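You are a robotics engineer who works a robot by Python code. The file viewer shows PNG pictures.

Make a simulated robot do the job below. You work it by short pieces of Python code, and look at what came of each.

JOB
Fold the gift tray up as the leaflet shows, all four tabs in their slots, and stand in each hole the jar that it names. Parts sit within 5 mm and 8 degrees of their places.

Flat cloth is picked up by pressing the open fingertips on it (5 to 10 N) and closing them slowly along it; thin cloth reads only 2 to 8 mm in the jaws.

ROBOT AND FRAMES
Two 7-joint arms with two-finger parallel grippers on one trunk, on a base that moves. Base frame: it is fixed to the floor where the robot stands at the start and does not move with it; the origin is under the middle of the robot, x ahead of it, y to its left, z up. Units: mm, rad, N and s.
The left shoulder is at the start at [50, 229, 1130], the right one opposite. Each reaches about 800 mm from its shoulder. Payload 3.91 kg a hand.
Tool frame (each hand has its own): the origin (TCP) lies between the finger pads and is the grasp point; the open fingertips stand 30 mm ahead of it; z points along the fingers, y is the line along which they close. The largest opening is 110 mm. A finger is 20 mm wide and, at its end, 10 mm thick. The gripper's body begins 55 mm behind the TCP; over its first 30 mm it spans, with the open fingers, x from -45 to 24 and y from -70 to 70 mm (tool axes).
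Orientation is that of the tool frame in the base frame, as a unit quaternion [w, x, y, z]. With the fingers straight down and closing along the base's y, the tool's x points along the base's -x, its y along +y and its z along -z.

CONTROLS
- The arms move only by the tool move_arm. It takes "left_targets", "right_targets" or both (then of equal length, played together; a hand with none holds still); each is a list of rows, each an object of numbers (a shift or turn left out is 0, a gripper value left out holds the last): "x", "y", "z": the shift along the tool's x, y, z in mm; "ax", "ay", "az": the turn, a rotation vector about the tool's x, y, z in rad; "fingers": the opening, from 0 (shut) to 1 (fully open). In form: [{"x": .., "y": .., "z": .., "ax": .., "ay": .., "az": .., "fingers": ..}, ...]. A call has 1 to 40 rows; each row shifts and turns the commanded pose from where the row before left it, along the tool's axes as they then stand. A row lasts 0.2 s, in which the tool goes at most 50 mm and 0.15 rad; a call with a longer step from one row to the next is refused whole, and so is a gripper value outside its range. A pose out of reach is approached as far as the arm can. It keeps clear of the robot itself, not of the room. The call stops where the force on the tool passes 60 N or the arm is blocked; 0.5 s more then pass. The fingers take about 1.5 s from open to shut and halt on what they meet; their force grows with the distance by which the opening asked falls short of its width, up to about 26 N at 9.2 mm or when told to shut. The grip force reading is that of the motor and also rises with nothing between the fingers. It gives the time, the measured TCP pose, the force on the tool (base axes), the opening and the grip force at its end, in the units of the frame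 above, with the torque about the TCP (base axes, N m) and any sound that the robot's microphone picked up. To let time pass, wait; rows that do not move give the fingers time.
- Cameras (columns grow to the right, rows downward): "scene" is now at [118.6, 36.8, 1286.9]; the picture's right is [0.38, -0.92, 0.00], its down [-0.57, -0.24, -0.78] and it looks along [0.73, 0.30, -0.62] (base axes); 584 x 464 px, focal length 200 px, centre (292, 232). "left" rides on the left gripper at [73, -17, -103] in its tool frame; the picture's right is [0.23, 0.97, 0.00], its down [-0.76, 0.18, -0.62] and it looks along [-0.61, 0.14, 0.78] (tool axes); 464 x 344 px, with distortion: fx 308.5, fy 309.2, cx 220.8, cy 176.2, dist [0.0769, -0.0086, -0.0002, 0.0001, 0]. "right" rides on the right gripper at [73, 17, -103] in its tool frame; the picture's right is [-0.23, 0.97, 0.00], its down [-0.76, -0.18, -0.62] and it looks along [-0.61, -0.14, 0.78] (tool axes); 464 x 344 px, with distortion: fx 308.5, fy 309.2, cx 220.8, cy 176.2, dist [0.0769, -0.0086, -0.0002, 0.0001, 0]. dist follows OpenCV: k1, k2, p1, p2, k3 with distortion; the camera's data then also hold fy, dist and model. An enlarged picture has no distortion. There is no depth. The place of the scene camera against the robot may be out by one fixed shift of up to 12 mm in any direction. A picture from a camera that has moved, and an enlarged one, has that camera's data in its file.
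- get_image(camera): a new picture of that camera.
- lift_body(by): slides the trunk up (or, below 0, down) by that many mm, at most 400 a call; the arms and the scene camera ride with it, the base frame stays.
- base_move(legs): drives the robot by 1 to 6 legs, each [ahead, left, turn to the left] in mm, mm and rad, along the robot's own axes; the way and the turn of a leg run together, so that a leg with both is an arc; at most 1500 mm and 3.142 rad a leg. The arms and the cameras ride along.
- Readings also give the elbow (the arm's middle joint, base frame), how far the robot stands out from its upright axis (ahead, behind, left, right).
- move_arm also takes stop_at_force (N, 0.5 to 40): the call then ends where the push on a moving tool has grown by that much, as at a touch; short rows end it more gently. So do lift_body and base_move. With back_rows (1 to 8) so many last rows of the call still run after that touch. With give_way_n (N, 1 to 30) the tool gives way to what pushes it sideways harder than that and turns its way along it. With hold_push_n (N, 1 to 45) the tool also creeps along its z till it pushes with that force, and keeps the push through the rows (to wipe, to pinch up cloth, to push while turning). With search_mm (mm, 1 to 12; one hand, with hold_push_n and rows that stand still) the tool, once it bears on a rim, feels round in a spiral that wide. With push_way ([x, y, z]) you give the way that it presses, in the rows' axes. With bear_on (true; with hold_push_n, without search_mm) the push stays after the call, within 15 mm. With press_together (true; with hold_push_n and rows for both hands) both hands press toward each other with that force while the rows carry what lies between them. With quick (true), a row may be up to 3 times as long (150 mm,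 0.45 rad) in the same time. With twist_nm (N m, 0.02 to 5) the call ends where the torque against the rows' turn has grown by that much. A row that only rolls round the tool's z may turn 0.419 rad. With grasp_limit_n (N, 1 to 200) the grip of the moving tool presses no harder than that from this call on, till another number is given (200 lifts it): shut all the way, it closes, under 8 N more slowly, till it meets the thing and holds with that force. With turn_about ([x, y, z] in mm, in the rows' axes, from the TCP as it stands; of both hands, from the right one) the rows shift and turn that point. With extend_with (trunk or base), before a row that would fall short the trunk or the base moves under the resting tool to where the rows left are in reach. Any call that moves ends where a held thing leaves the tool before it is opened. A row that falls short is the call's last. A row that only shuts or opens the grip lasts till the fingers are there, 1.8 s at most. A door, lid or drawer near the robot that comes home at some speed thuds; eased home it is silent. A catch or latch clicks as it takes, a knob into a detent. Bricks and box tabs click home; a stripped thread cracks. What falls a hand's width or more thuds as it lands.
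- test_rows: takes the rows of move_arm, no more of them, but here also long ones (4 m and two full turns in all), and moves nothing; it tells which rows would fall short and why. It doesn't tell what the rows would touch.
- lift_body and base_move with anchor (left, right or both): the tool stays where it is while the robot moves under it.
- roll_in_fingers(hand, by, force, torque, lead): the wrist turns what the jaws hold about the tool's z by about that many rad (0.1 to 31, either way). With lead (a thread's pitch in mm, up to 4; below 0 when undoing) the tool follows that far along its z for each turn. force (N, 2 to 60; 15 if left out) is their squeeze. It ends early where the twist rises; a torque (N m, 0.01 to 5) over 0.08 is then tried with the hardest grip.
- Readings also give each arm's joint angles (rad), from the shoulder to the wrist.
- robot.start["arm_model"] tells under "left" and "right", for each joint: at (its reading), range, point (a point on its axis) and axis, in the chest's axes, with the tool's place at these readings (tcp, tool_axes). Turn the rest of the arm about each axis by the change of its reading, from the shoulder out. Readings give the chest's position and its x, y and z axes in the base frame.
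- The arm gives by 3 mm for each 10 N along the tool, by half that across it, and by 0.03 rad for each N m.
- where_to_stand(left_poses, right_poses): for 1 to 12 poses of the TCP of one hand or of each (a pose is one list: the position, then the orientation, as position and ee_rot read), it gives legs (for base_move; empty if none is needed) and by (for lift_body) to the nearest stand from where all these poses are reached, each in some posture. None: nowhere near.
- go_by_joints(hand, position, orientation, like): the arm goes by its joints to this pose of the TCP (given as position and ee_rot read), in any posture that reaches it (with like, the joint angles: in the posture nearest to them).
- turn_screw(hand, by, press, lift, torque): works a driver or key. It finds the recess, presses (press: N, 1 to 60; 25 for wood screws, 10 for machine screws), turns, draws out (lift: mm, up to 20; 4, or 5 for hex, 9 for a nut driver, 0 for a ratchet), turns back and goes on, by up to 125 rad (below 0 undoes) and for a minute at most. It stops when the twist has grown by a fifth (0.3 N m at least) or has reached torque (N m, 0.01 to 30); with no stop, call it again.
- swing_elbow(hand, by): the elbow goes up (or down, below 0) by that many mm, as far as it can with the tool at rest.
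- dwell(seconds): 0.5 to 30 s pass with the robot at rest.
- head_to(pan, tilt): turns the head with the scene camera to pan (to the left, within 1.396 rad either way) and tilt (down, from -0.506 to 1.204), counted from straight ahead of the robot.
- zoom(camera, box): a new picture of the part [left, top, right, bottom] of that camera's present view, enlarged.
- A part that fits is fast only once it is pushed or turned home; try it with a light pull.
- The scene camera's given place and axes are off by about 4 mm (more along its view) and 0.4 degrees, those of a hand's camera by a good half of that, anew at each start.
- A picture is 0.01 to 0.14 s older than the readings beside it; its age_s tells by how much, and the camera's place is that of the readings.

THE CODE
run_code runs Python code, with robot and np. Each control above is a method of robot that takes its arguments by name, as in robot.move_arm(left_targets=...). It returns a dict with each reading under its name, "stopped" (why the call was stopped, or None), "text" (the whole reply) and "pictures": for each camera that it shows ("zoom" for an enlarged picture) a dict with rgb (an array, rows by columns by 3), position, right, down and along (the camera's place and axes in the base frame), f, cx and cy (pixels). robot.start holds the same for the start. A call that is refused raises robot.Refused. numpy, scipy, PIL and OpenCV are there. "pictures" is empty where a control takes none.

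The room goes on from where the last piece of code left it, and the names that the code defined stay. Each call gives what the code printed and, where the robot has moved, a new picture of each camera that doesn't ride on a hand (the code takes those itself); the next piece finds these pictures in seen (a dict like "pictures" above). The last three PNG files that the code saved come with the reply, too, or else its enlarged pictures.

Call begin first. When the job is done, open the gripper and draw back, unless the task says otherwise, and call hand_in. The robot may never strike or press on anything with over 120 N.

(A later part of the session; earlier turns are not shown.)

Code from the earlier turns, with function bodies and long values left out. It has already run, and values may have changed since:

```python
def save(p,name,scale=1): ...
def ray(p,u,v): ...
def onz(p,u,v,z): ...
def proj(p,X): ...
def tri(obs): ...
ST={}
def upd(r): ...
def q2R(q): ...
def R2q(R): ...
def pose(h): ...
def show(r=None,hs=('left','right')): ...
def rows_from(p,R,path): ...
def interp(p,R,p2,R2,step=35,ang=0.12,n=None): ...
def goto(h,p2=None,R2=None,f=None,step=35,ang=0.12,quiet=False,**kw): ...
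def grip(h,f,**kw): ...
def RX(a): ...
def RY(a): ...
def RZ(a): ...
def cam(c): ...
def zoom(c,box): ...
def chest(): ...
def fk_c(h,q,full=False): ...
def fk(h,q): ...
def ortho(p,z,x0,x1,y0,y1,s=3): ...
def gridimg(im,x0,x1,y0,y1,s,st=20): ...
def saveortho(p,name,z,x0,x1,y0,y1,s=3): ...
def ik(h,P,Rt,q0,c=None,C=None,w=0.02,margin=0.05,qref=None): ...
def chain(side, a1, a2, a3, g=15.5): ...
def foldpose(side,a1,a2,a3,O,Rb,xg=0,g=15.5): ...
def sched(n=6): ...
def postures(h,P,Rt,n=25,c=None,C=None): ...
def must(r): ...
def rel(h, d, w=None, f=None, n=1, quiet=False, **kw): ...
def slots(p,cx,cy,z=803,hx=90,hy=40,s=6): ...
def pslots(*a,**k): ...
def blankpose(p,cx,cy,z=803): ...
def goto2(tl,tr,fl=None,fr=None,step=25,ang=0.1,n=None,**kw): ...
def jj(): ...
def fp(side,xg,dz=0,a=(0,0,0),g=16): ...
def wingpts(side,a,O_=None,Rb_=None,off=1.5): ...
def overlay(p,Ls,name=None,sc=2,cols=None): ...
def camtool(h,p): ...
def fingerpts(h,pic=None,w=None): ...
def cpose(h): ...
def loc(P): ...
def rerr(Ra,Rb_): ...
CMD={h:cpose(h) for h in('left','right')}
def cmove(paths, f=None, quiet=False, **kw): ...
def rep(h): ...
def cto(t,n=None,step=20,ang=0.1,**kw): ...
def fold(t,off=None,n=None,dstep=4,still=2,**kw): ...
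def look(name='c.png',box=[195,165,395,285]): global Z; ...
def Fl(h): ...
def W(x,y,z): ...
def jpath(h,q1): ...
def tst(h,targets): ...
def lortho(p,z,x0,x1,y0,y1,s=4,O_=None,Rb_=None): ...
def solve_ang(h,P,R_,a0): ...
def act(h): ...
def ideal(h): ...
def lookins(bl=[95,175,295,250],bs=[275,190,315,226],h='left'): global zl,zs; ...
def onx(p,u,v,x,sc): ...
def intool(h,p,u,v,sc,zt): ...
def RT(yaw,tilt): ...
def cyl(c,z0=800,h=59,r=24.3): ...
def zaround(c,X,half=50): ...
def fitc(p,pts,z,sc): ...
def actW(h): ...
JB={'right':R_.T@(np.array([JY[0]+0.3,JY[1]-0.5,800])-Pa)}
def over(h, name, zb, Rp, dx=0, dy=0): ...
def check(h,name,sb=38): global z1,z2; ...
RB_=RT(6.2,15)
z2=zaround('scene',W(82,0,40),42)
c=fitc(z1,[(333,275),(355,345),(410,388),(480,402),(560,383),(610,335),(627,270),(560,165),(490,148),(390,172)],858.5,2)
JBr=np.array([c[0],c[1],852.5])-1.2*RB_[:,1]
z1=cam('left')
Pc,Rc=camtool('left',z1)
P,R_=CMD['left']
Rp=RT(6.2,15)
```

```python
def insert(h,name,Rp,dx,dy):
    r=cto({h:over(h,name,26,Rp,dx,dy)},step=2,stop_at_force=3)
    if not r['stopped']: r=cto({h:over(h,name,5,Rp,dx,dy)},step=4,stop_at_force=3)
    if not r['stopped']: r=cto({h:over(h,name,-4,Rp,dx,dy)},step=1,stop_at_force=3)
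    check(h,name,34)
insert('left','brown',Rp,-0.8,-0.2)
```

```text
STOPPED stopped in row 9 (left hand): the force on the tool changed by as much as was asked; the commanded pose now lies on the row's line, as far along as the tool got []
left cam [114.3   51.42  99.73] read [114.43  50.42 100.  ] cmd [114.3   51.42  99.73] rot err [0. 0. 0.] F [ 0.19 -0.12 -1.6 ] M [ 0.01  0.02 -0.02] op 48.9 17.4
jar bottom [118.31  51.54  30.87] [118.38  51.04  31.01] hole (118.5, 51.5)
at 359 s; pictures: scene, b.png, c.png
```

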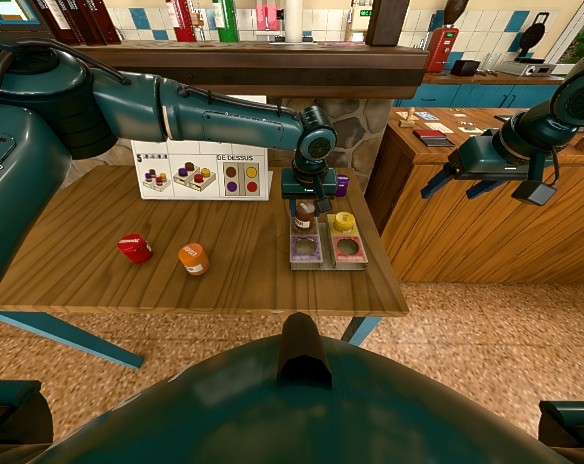

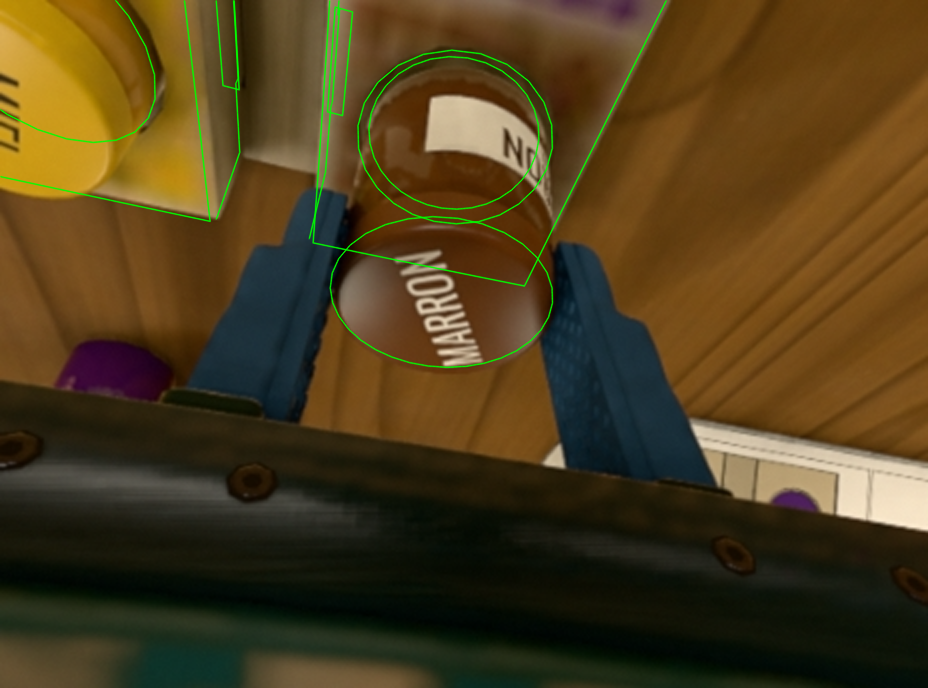

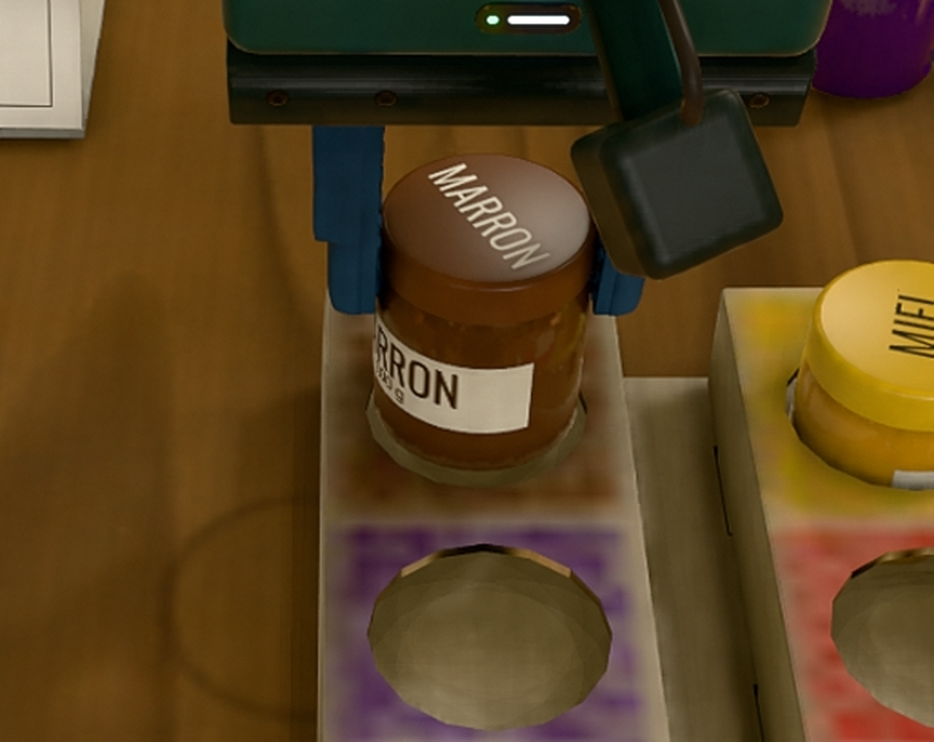

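```python
P,R_=CMD['left']
cto({'left':(P+[0,0,3],R_)},n=2,quiet=True)
cto({'left':over('left','brown',33,Rp,-3.0,0)},n=3)
insert('left','brown',Rp,-3.0,0)
```

```text
left cam [112.9   51.64 104.92] read [112.14  50.57 103.1 ] cmd [111.35  51.5  103.35] rot err [ 0.03  0.05 -0.11] F [ 0.13  0.29 -2.2 ] M [ 0.01 -0.01 -0.01] op 48.9 17.4
left cam [111.18  51.31  96.27] read [110.2   50.38  96.2 ] cmd [111.35  51.5   96.35] rot err [ 0.01  0.08 -0.04] F [-0.18 -0.69 -1.4 ] M [ 0.03  0.01 -0.02] op 48.9 16.9
left cam [112.08  51.66  75.63] read [110.84  49.71  75.1 ] cmd [111.35  51.5   75.35] rot err [ 0.09  0.17 -0.25] F [ 0.31  0.07 -1.9 ] M [-0.01 -0.01 -0.04] op 48.9 16.9
STOPPED stopped in row 8 (left hand): the force on the tool changed by as much as was asked; the commanded pose now lies on the row's line, as far along as the tool got []
left cam [110.77  51.86  70.72] read [112.64  49.61  69.2 ] cmd [110.77  51.86  70.72] rot err [0. 0. 0.] F [-0.72  0.78  0.  ] M [-0.02  0.    0.01] op 48.9 17.3
jar bottom [114.92  51.96   1.87] [115.85  50.84   1.11] hole (118.5, 51.5)
at 365 s; pictures: scene, b.png, c.png
```

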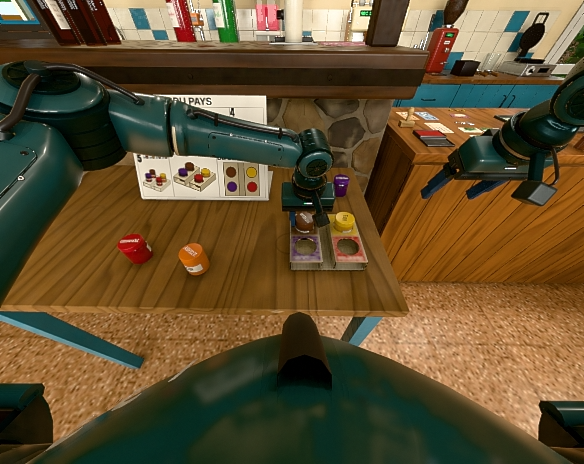

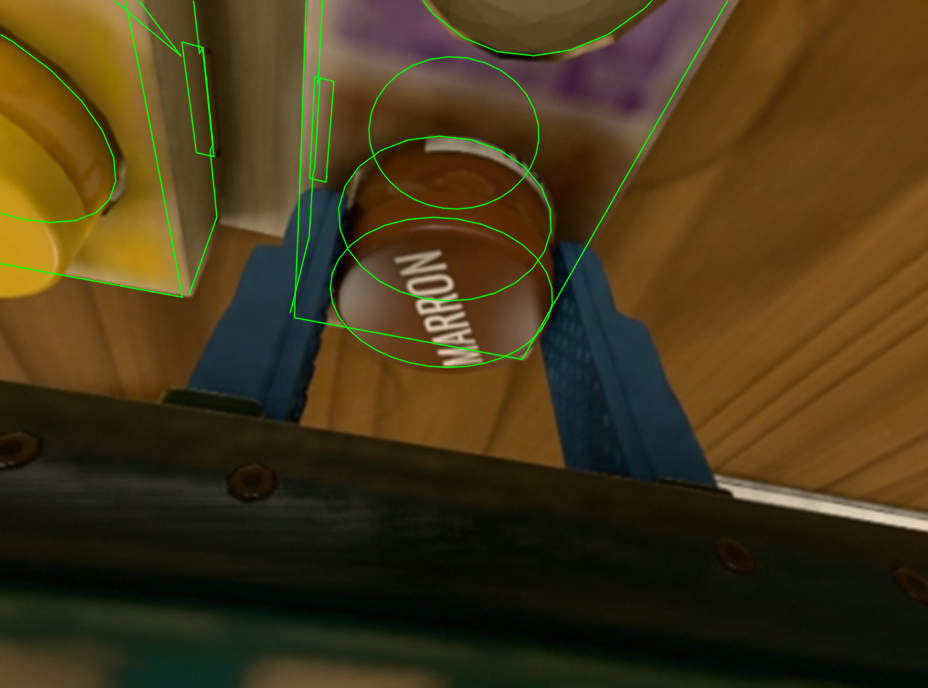

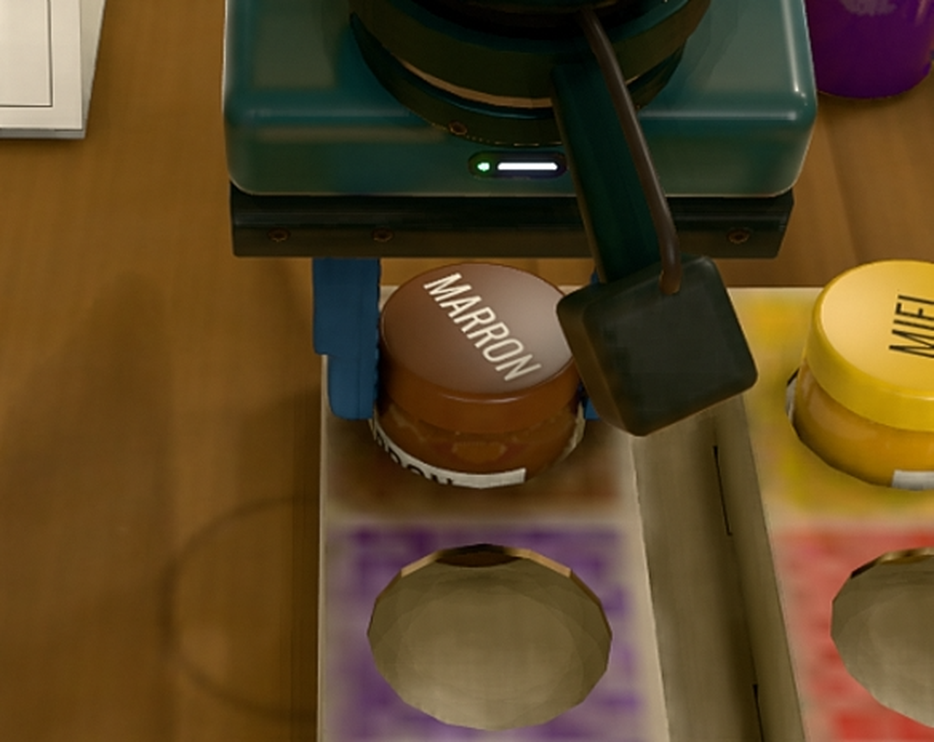

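```python
r=upd(robot.move_arm(left_targets=[{'fingers':0.60}]));rep('left')
P,R_=CMD['left']
cto({'left':(P+[0,0,90],R_)},step=10,stop_at_force=4)
JR=np.array([549,600.5,852.5]);RR_=RT(6.2,5)
tst('left',[(JR-120*RR_[:,2],RR_),(JR-17*RR_[:,2],RR_)])
cto({'left':(JR-120*RR_[:,2],RR_)},step=25,f={'left':0.75},quiet=True)
cto({'left':(JR-80*RR_[:,2],RR_)},step=15);jj()
z1=zaround('left',JR-[0,0,20],95);overlay(z1,cyl(JR)+fingerpts('left',z1),'a.png')
z2=zaround('scene',W(82,0,40),42);save(z2,'b.png',1.5);
```

```text
left cam [110.77  51.84  70.72] read [112.64  49.61  69.2 ] cmd [110.77  51.86  70.72] rot err [-0.01  0.   -0.  ] F [-0.68 -0.73  0.2 ] M [ 0.01 -0.03 -0.03] op 66.2 0.1
left cam [112.79  50.41 160.29] read [111.03  51.5  161.5 ] cmd [110.77  51.86 160.72] rot err [-0.05  0.07  0.09] F [-0.1   0.01 -0.6 ] M [ 0.03 -0.   -0.01] op 66.2 0.0
every row is in reach
left cam [ 33.25 454.89 129.25] read [ 31.7  451.81 130.1 ] cmd [ 33.3 455.7 130.7] rot err [-0.07 -0.22  0.35] F [ 0.26 -0.43  0.  ] M [ 0.01 -0.01 -0.01] op 82.2 0.1
left [2.04, 1.326, -1.913, 1.941, 1.663, -1.564, 0.609] elbow [-240.83  606.14  296.  ]
right [1.649, 1.257, -1.29, 2.096, 1.452, -1.573, 0.822] elbow [-220.03 -436.7   273.1 ]
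at 376 s; pictures: scene, a.png, b.png
```

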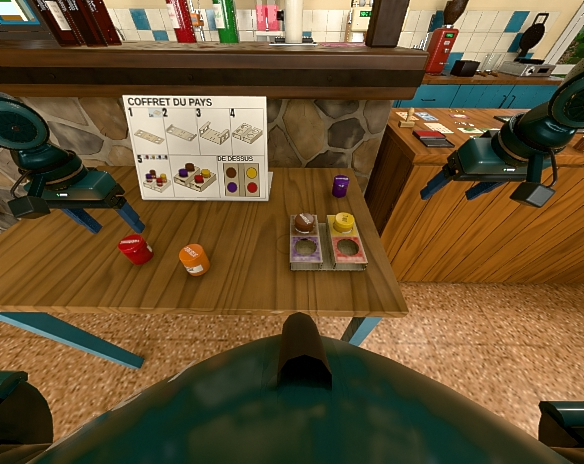

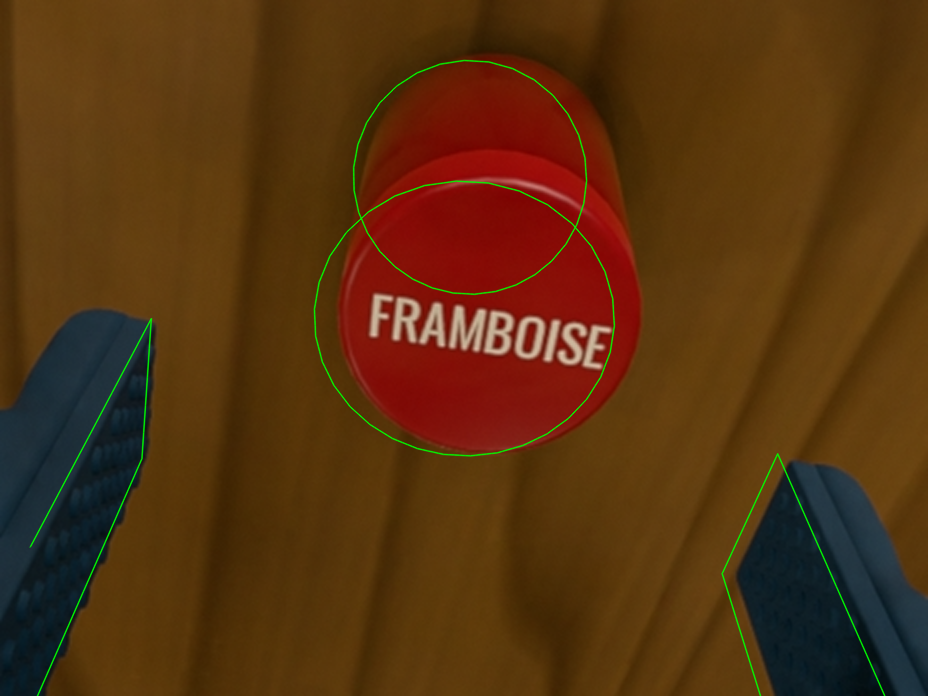

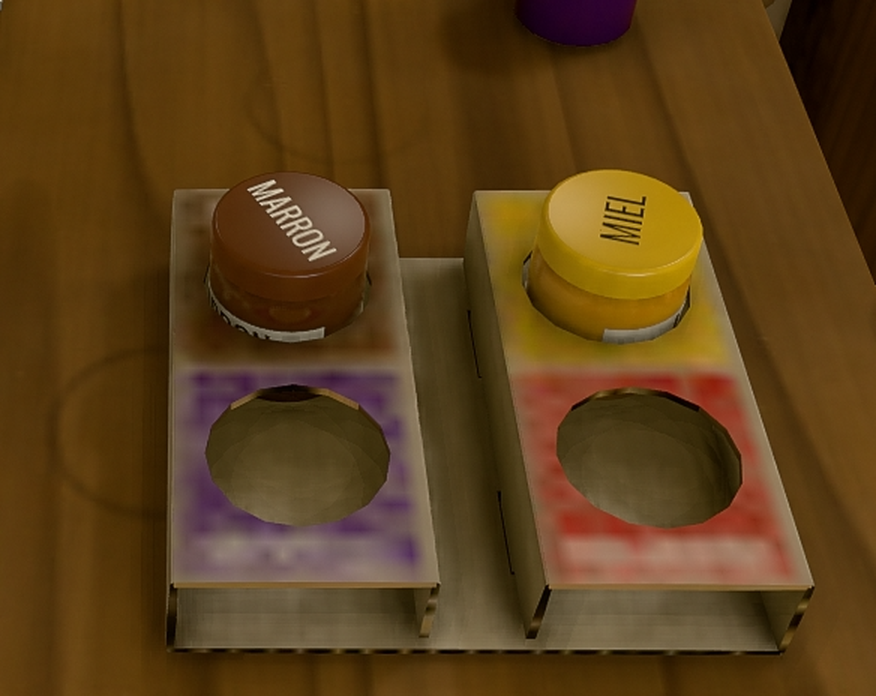

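```python
c=fitc(z1,[(340,315),(365,395),(420,440),(490,455),(570,435),(625,375),(641,305),(580,205),(490,178),(400,210)],858.5,2)
JR=np.array([c[0],c[1],852.5])-1.2*RR_[:,1]
cto({'left':(JR-65*RR_[:,2],RR_)},step=8)
r=cto({'left':(JR-17*RR_[:,2],RR_)},step=6,stop_at_force=3)
z1=cam('left');overlay(z1,cyl(JR+1.2*RR_[:,1])+fingerpts('left',z1),'a.png');
```

```text
circle [547.68 604.6   24.43] res 0.3098697270131652
left cam [ 33.11 456.84 114.42] read [ 32.17 456.18 115.  ] cmd [ 33.73 458.72 115.75] rot err [-0.08 -0.27  0.22] F [0.16 0.59 0.8 ] M [0.01 0.01 0.01] op 82.2 0.1
left cam [ 39.08 457.76  66.12] read [ 36.66 457.71  66.3 ] cmd [ 37.92 458.72  67.94] rot err [-0.08 -0.27  0.34] F [-0.57  0.26  0.1 ] M [ 0.01 -0.04 -0.03] op 82.2 0.1
at 379 s; pictures: scene, a.png
```

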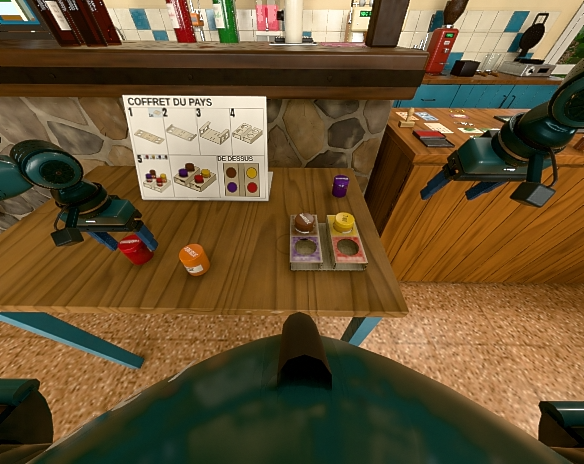

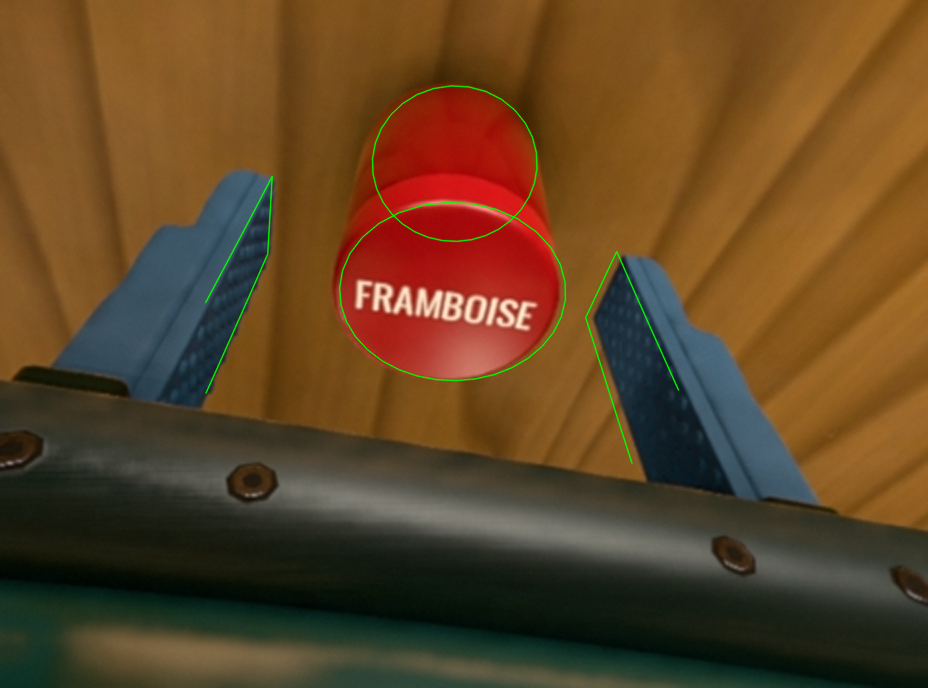

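```python
Pc,Rc=camtool('left',z1)
r=upd(robot.move_arm(left_targets=[{'fingers':0.0}],grasp_limit_n=18));upd(robot.dwell(seconds=0.5));rep('left')
P,R_=CMD['left']
JB['left']=Rc.T@(np.array([JR[0],JR[1],800])-Pc);JB['left'][1]=0;print(JB)
assert 46<ST['left_opening']<52
cto({'left':(P+[0,0,95],R_)},step=12)
Rp=RT(6.2,5)
tst('left',[over('left','red',90,Rp),over('left','red',0,Rp)])
cto({'left':over('left','red',90,Rp)},step=20,ang=0.06)
cto({'left':over('left','red',37,Rp,-1.5,0)},step=6,stop_at_force=3);jj()
check('left','red',30)
```

```text
left cam [ 38.85 456.68  67.85] read [ 38.04 456.45  65.8 ] cmd [ 37.92 458.72  67.94] rot err [-0.03 -0.22  0.37] F [ 0.18  0.69 -0.3 ] M [-0.01  0.    0.  ] op 49.4 15.9
{'right': array([34.35,  0.  , 54.57]), 'left': array([ 5.89,  0.  , 67.36])}
left cam [ 36.41 457.01 161.61] read [ 36.93 457.38 161.6 ] cmd [ 37.92 458.72 162.94] rot err [-0.06 -0.12  0.39] F [-1.61 -0.03 -2.3 ] M [ 0.01 -0.01 -0.01] op 49.4 16.0
every row is in reach
left cam [ 47.13 -54.29 160.06] read [ 46.93 -56.11 158.6 ] cmd [ 46.1  -52.5  159.12] rot err [-0.1  -0.16  0.39] F [ 0.53  0.24 -1.2 ] M [-0.01 -0.02 -0.02] op 49.4 16.8
left cam [ 45.52 -55.3  105.23] read [ 46.29 -55.54 104.4 ] cmd [ 44.6  -52.5  106.12] rot err [-0.11 -0.22  0.34] F [-1.13 -0.18 -2.3 ] M [-0.05  0.02  0.01] op 49.4 16.6
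left [1.876, -0.187, -1.81, 1.276, 1.857, -1.372, 1.422] elbow [-41.62 233.35 342.4 ]
right [1.658, 1.253, -1.286, 2.091, 1.461, -1.583, 0.82] elbow [-220.95 -437.71  270.3 ]
jar bottom [ 45.78 -55.42  37.61] [ 46.16 -55.54  37.2 ] hole (46.1, -52.5)
at 391 s; pictures: scene, b.png, c.png
```

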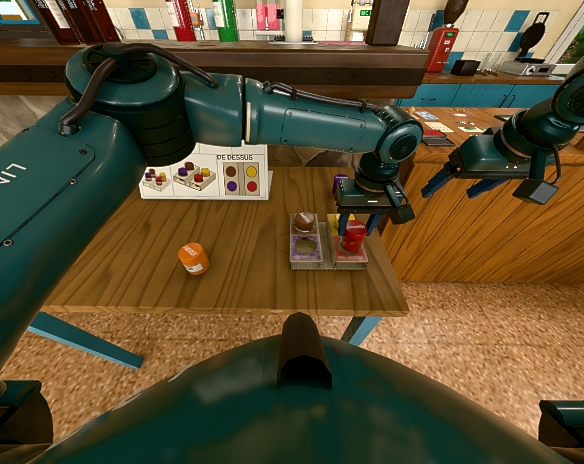

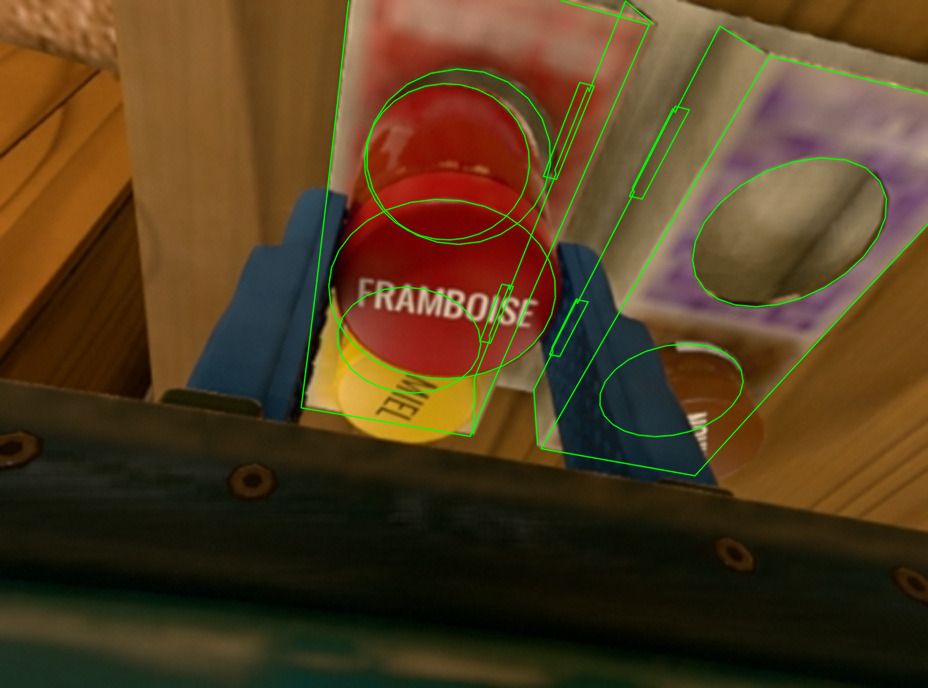

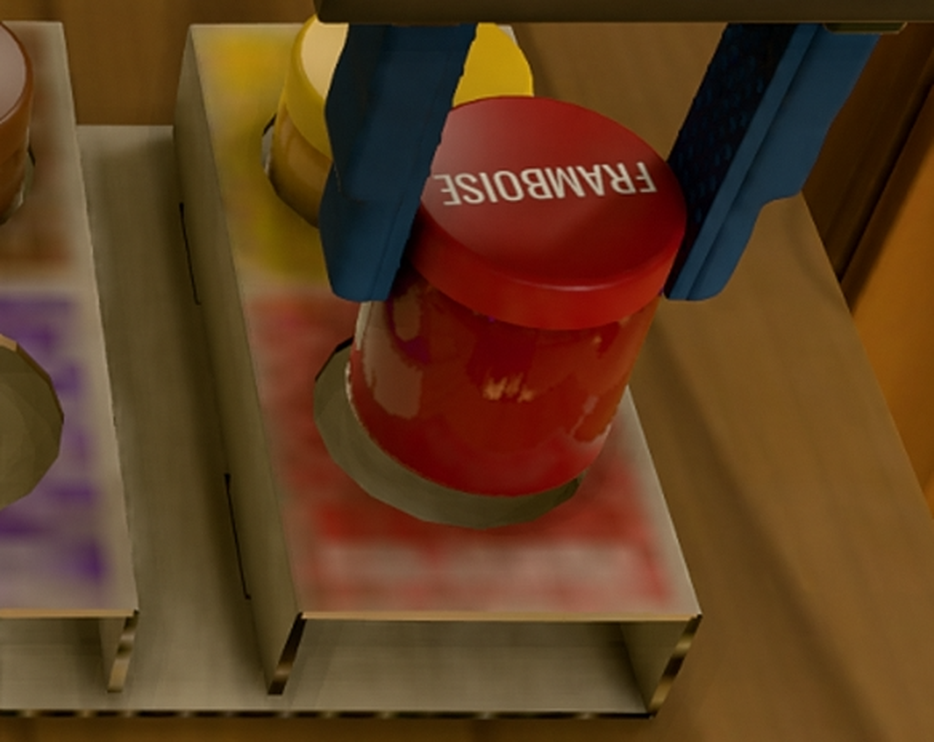

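```python
cto({'left':over('left','red',35,Rp,-2.4,2.7)},n=3,stop_at_force=3)
check('left','red',30)
```

```text
left cam [ 45.55 -52.59 101.87] read [ 45.3  -53.52 102.9 ] cmd [ 43.7  -49.8  104.12] rot err [-0.07 -0.31  0.35] F [-0.77  0.29 -2.5 ] M [-0.02  0.01  0.03] op 49.4 16.5
jar bottom [ 45.92 -52.68  34.25] [ 45.79 -53.14  34.77] hole (46.1, -52.5)
at 392 s; pictures: scene, b.png, c.png
```

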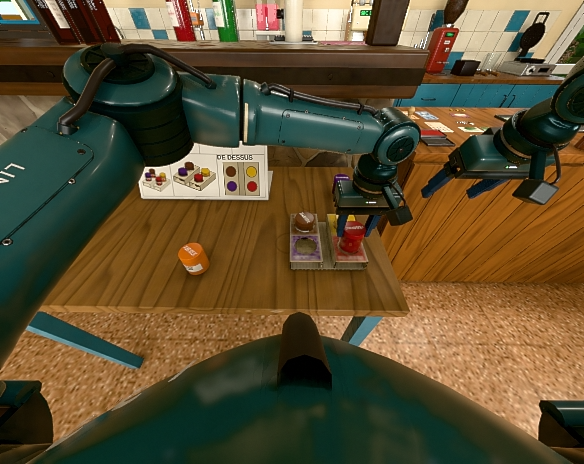

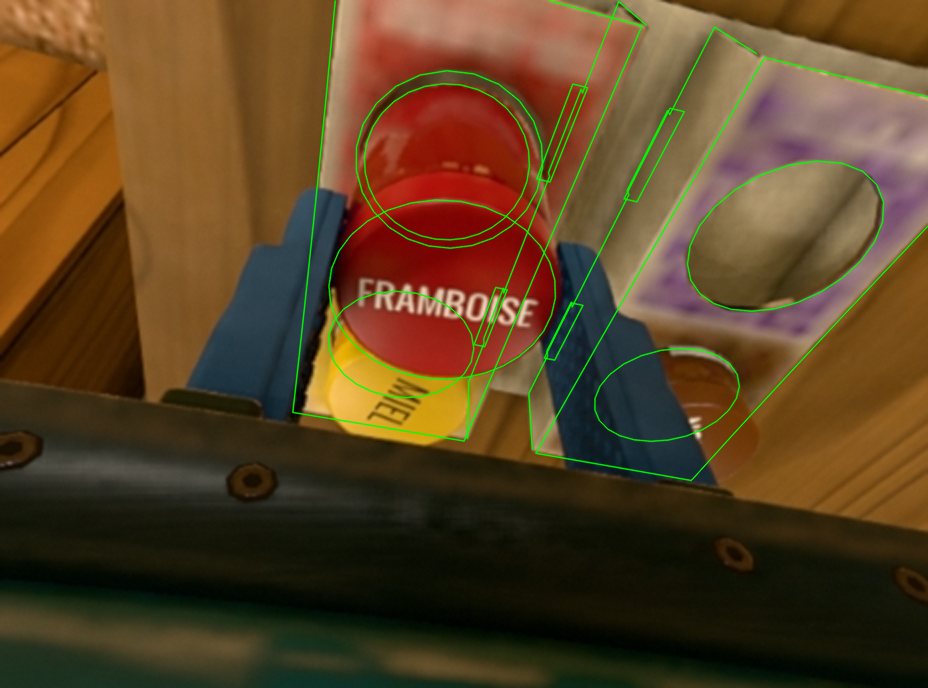

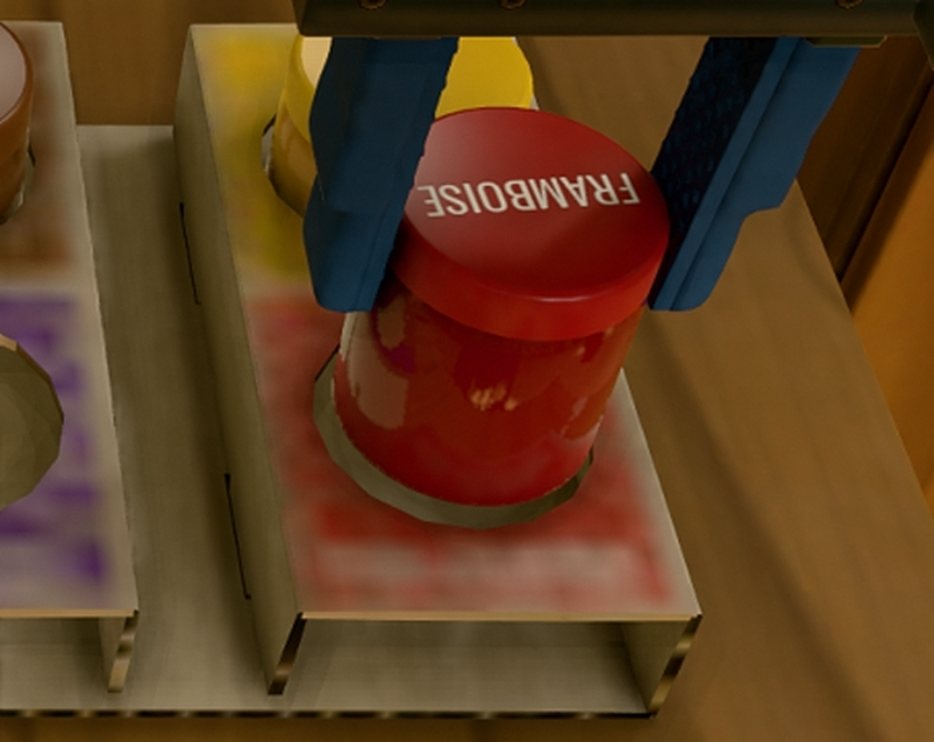

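```python
insert('left','red',Rp,-3.0,3.0)
```

```text
left cam [ 43.46 -52.15  93.71] read [ 42.45 -52.91  93.  ] cmd [ 43.1  -49.5   95.12] rot err [-0.09 -0.2   0.26] F [-0.37 -0.66 -1.5 ] M [ 0.    0.01 -0.02] op 49.4 15.9
left cam [ 44.56 -53.28  74.18] read [ 43.3  -51.59  71.5 ] cmd [ 43.1  -49.5   74.12] rot err [ 0.   -0.23  0.49] F [ 0.07 -0.31 -3.3 ] M [-0.03 -0.01  0.  ] op 49.4 15.6
STOPPED stopped in row 6 (left hand): the force on the tool changed by as much as was asked; the commanded pose now lies on the row's line, as far along as the tool got []
left cam [ 44.26 -51.5   69.89] read [ 42.35 -51.99  69.9 ] cmd [ 44.26 -51.5   69.89] rot err [0. 0. 0.] F [-0.31 -0.07 -1.4 ] M [-0.01 -0.01 -0.02] op 49.4 16.0
jar bottom [ 44.55 -51.56   2.28] [ 43.6  -51.81   2.28] hole (46.1, -52.5)
at 396 s; pictures: scene, b.png, c.png
```

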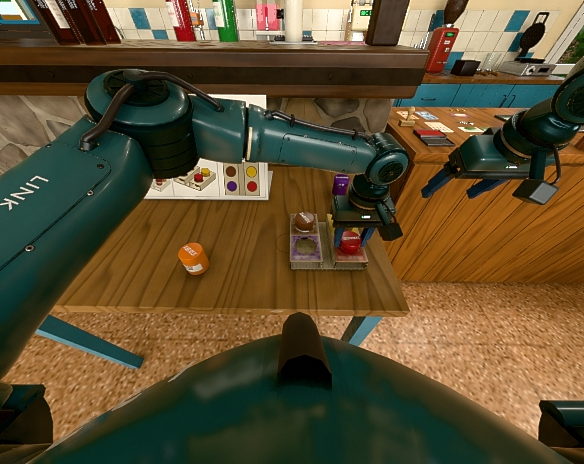

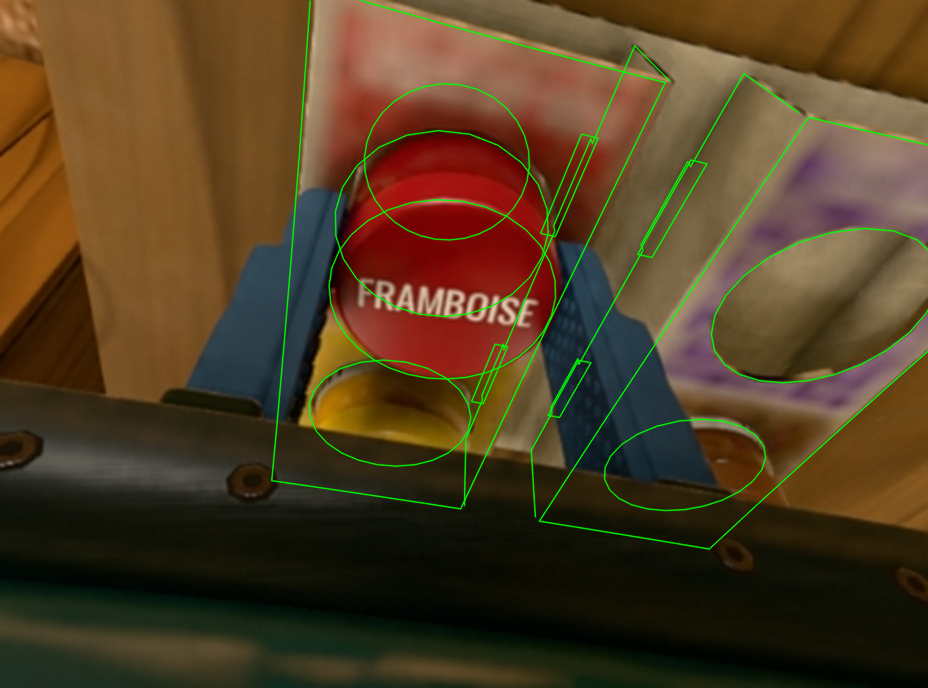

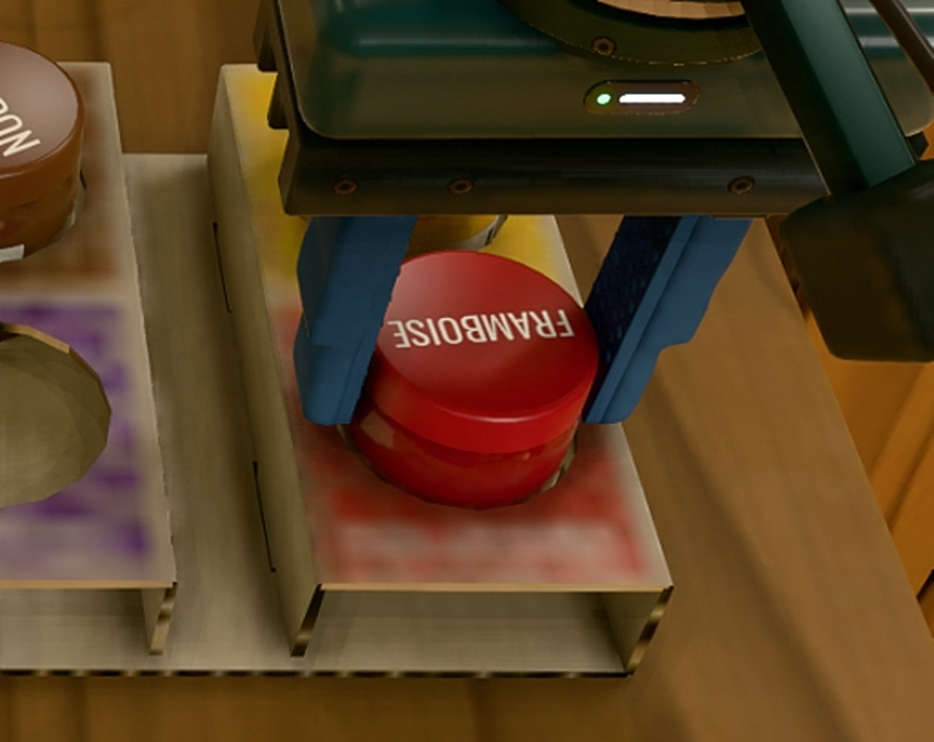

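```python
r=upd(robot.move_arm(left_targets=[{'fingers':0.60}]));rep('left')
P,R_=CMD['left']
cto({'left':(P+[0,0,100],R_)},step=10,stop_at_force=4)
cto({'left':(W(-20,380,220),R_)},step=25,f={'left':1.0})
JP=np.array([879,99,852.5]);RP_=RT(12,30);CMD['right']=cpose('right')
tst('right',[(JP-130*RP_[:,2]+[0,0,20],RP_),(JP-16*RP_[:,2],RP_)])
cto({'right':(JP-130*RP_[:,2]+[0,0,20],RP_)},step=25,ang=0.08,quiet=True)
cto({'right':(JP-80*RP_[:,2],RP_)},step=15);jj()
z1=zaround('right',JP-[0,0,20],95);overlay(z1,cyl(JP)+fingerpts('right',z1),'a.png');
```

```text
left cam [ 44.35 -51.51  69.99] read [ 42.45 -52.    69.9 ] cmd [ 44.26 -51.5   69.89] rot err [-0.01  0.    0.01] F [ 0.22 -0.73  0.8 ] M [0.01 0.01 0.  ] op 66.3 0.0
left cam [ 42.3  -50.67 171.71] read [ 43.61 -51.52 170.5 ] cmd [ 44.26 -51.5  169.89] rot err [-0.1   0.03 -0.02] F [ 0.28 -0.23  1.  ] M [0.04 0.03 0.02] op 66.3 0.0
left cam [-17.88 379.42 218.94] read [-19.15 379.07 218.8 ] cmd [-20. 380. 220.] rot err [-0.07  0.09 -0.06] F [-1.07 -0.59  0.  ] M [ 0.02 -0.02  0.  ] op 110.1 0.2
every row is in reach
right cam [274.45 -81.21 119.73] read [275.31 -81.62 120.3 ] cmd [274.38 -82.54 120.28] rot err [-0.22  0.09 -0.09] F [-0.6   0.06  0.2 ] M [-0.   -0.04  0.01] op 82.6 0.0
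left [2.159, 1.23, -1.693, 2.101, 1.892, -1.785, 0.908] elbow [-222.79  595.33  320.8 ]
right [1.513, 0.496, -1.367, 1.265, 1.147, -1.311, 0.667] elbow [ -47.41 -277.31  244.7 ]
at 410 s; pictures: scene, a.png
```

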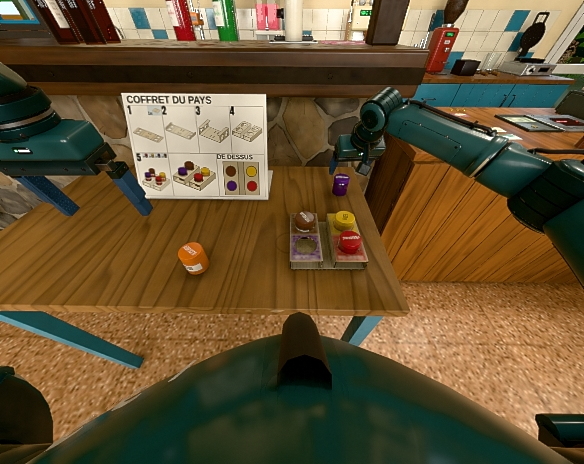

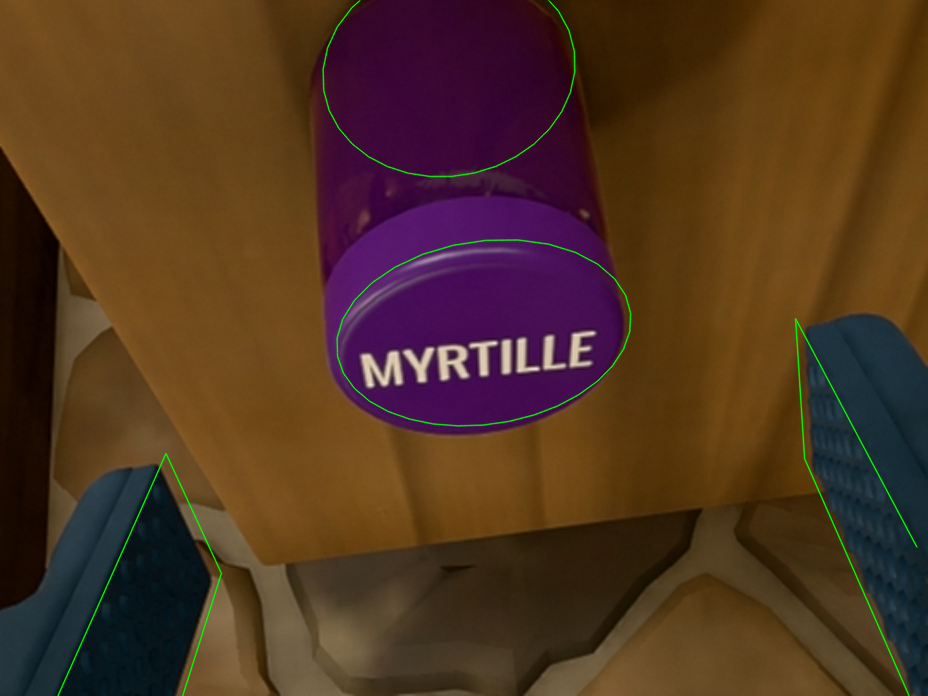

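```python
c=fitc(z1,[(333,365),(365,410),(455,434),(550,413),(610,365),(626,320),(590,265),(500,246),(400,268),(345,320)],859,2)
JP=np.array([c[0],c[1],852.5])
cto({'right':(JP-62*RP_[:,2],RP_)},step=8)
r=cto({'right':(JP-16*RP_[:,2],RP_)},step=6,stop_at_force=3)
z1=cam('right');overlay(z1,cyl(JP)+fingerpts('right',z1),'a.png');
```

```text
circle [880.84  98.24  24.63] res 0.760819878589718
right cam [285.81 -82.07 103.5 ] read [286.01 -82.28 104.  ] cmd [285.08 -82.59 104.69] rot err [-0.26  0.11 -0.09] F [-0.07  0.31  0.1 ] M [-0.   -0.01  0.  ] op 82.6 0.1
right cam [308.17 -81.2   65.27] read [308.65 -80.32  64.9 ] cmd [307.97 -80.26  64.86] rot err [-0.25  0.18 -0.05] F [ 0.27 -0.33  0.7 ] M [0.   0.   0.01] op 82.6 0.0
at 413 s; pictures: scene, a.png
```

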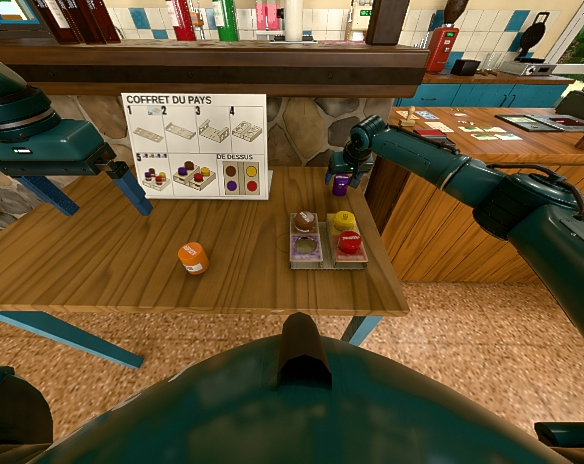

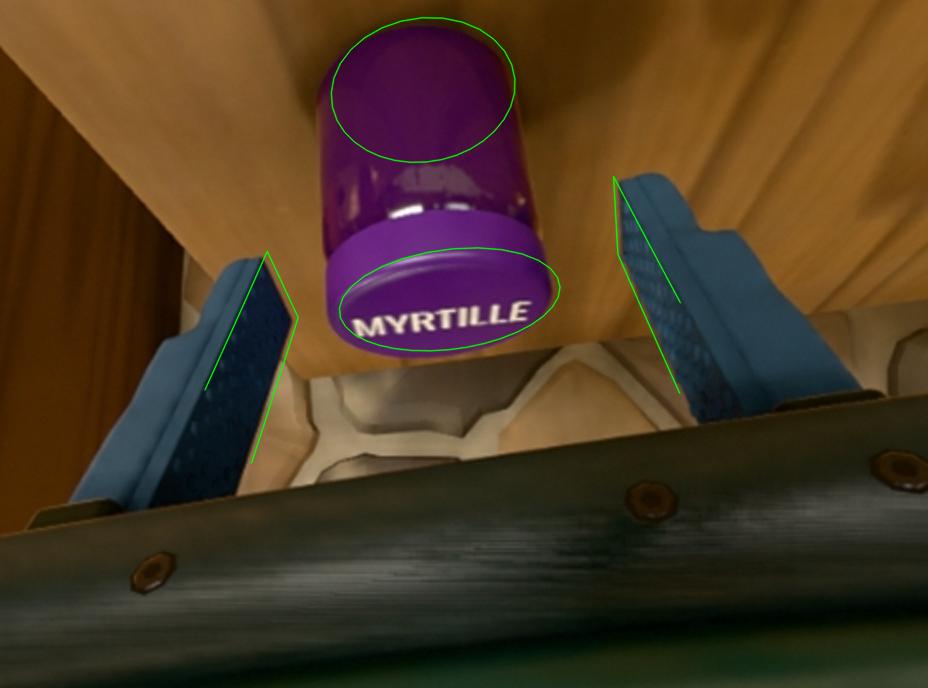

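```python
Pc,Rc=camtool('right',z1)
r=upd(robot.move_arm(right_targets=[{'fingers':0.0}],grasp_limit_n=18));upd(robot.dwell(seconds=0.5));rep('right')
P,R_=CMD['right']
JB['right']=Rc.T@(np.array([JP[0]+1.5,JP[1],800.5])-Pc);JB['right'][1]=0;print(JB)
assert 46<ST['right_opening']<52
cto({'right':(P+[-10,0,100],R_)},step=12)
Rp=RT(12,30)
tst('right',[over('right','purple',95,Rp),over('right','purple',0,Rp)])
cto({'right':over('right','purple',95,Rp)},step=20,ang=0.06)
cto({'right':over('right','purple',38,Rp,-1.0,0)},step=6,stop_at_force=3);jj()
check('right','purple',30)
```

```text
right cam [308.25 -81.4   65.17] read [308.83 -80.54  64.8 ] cmd [307.97 -80.26  64.86] rot err [-0.2   0.17 -0.07] F [-0.11 -0.99  0.8 ] M [ 0.03 -0.    0.01] op 48.9 15.3
{'right': array([24.81,  0.  , 62.15]), 'left': array([ 5.89,  0.  , 67.36])}
right cam [297.68 -78.37 164.  ] read [296.35 -79.68 165.1 ] cmd [298.03 -79.18 164.86] rot err [-0.3   0.21  0.01] F [-0.12 -0.19 -2.3 ] M [ 0.02 -0.01 -0.03] op 48.9 15.5
every row is in reach
right cam [ 36.3   51.49 163.35] read [ 35.05  51.2  164.7 ] cmd [ 36.56  50.53 162.73] rot err [-0.21  0.08 -0.15] F [ 0.23  0.28 -1.  ] M [ 0.02  0.02 -0.03] op 48.9 15.2
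right cam [ 36.3   50.34 106.49] read [ 36.36  49.35 107.4 ] cmd [ 35.56  50.53 105.73] rot err [-0.18  0.16 -0.08] F [-0.01 -0.1  -2.  ] M [0.01 0.05 0.01] op 48.9 15.5
left [2.154, 1.236, -1.7, 2.11, 1.883, -1.773, 0.908] elbow [-228.26  596.83  322.3 ]
right [1.496, 0.422, -1.456, 2.122, 1.031, -1.677, 1.532] elbow [ -44.2  -255.23  240.3 ]
jar bottom [45.65 51.09 40.23] [45.68 50.59 40.68] hole (46.1, 51.5)
at 424 s; pictures: scene, b.png, c.png
```

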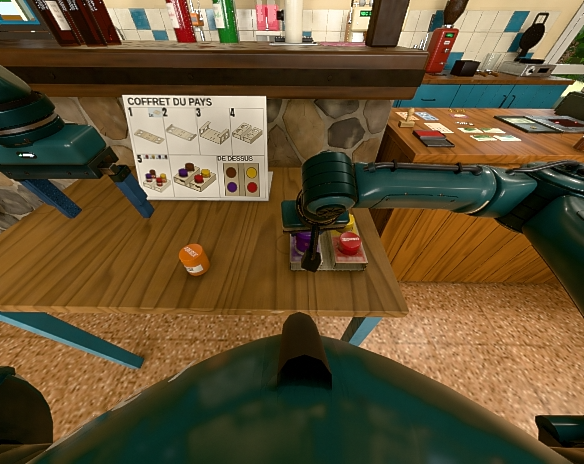

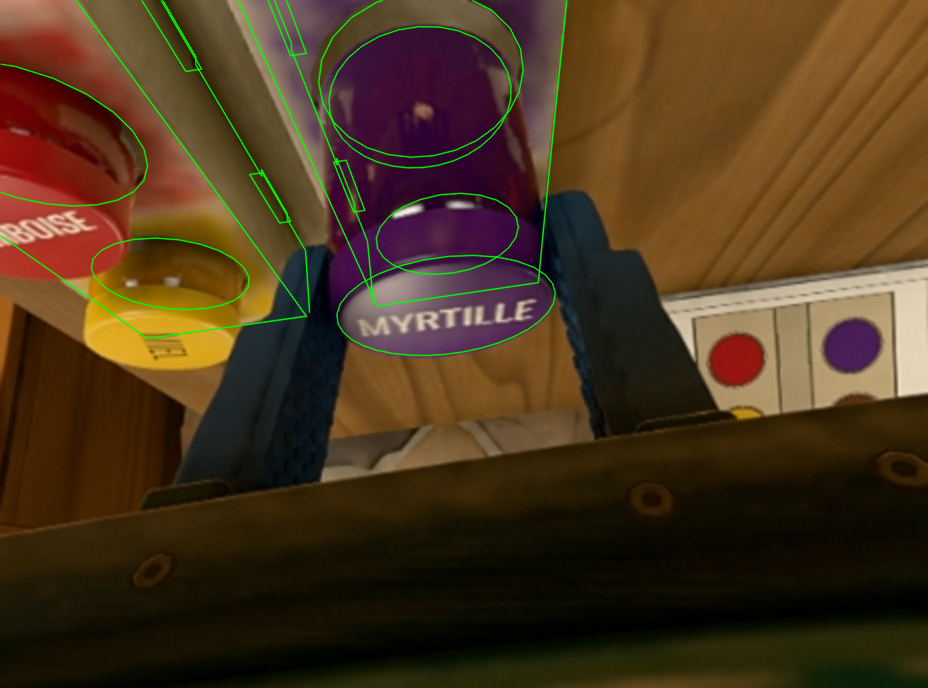

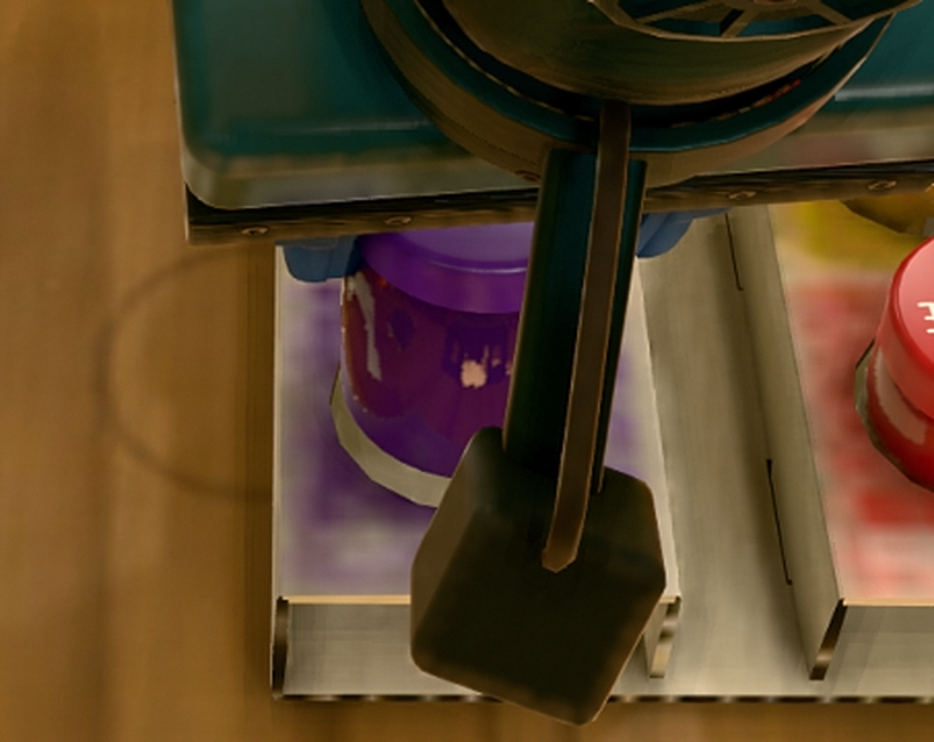

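```python
insert('right','purple',Rp,-1.2,0.6)
```

```text
STOPPED stopped in row 7 (right hand): the force on the tool changed by as much as was asked; the commanded pose now lies on the row's line, as far along as the tool got []
right cam [35.67 51.62 96.98] read [35.47 50.45 98.3 ] cmd [35.67 51.62 96.98] rot err [0. 0. 0.] F [ 0.12  0.19 -0.8 ] M [0.01 0.01 0.02] op 48.9 15.9
jar bottom [44.96 52.31 30.71] [44.86 51.72 31.37] hole (46.1, 51.5)
at 426 s; pictures: scene, b.png, c.png
```

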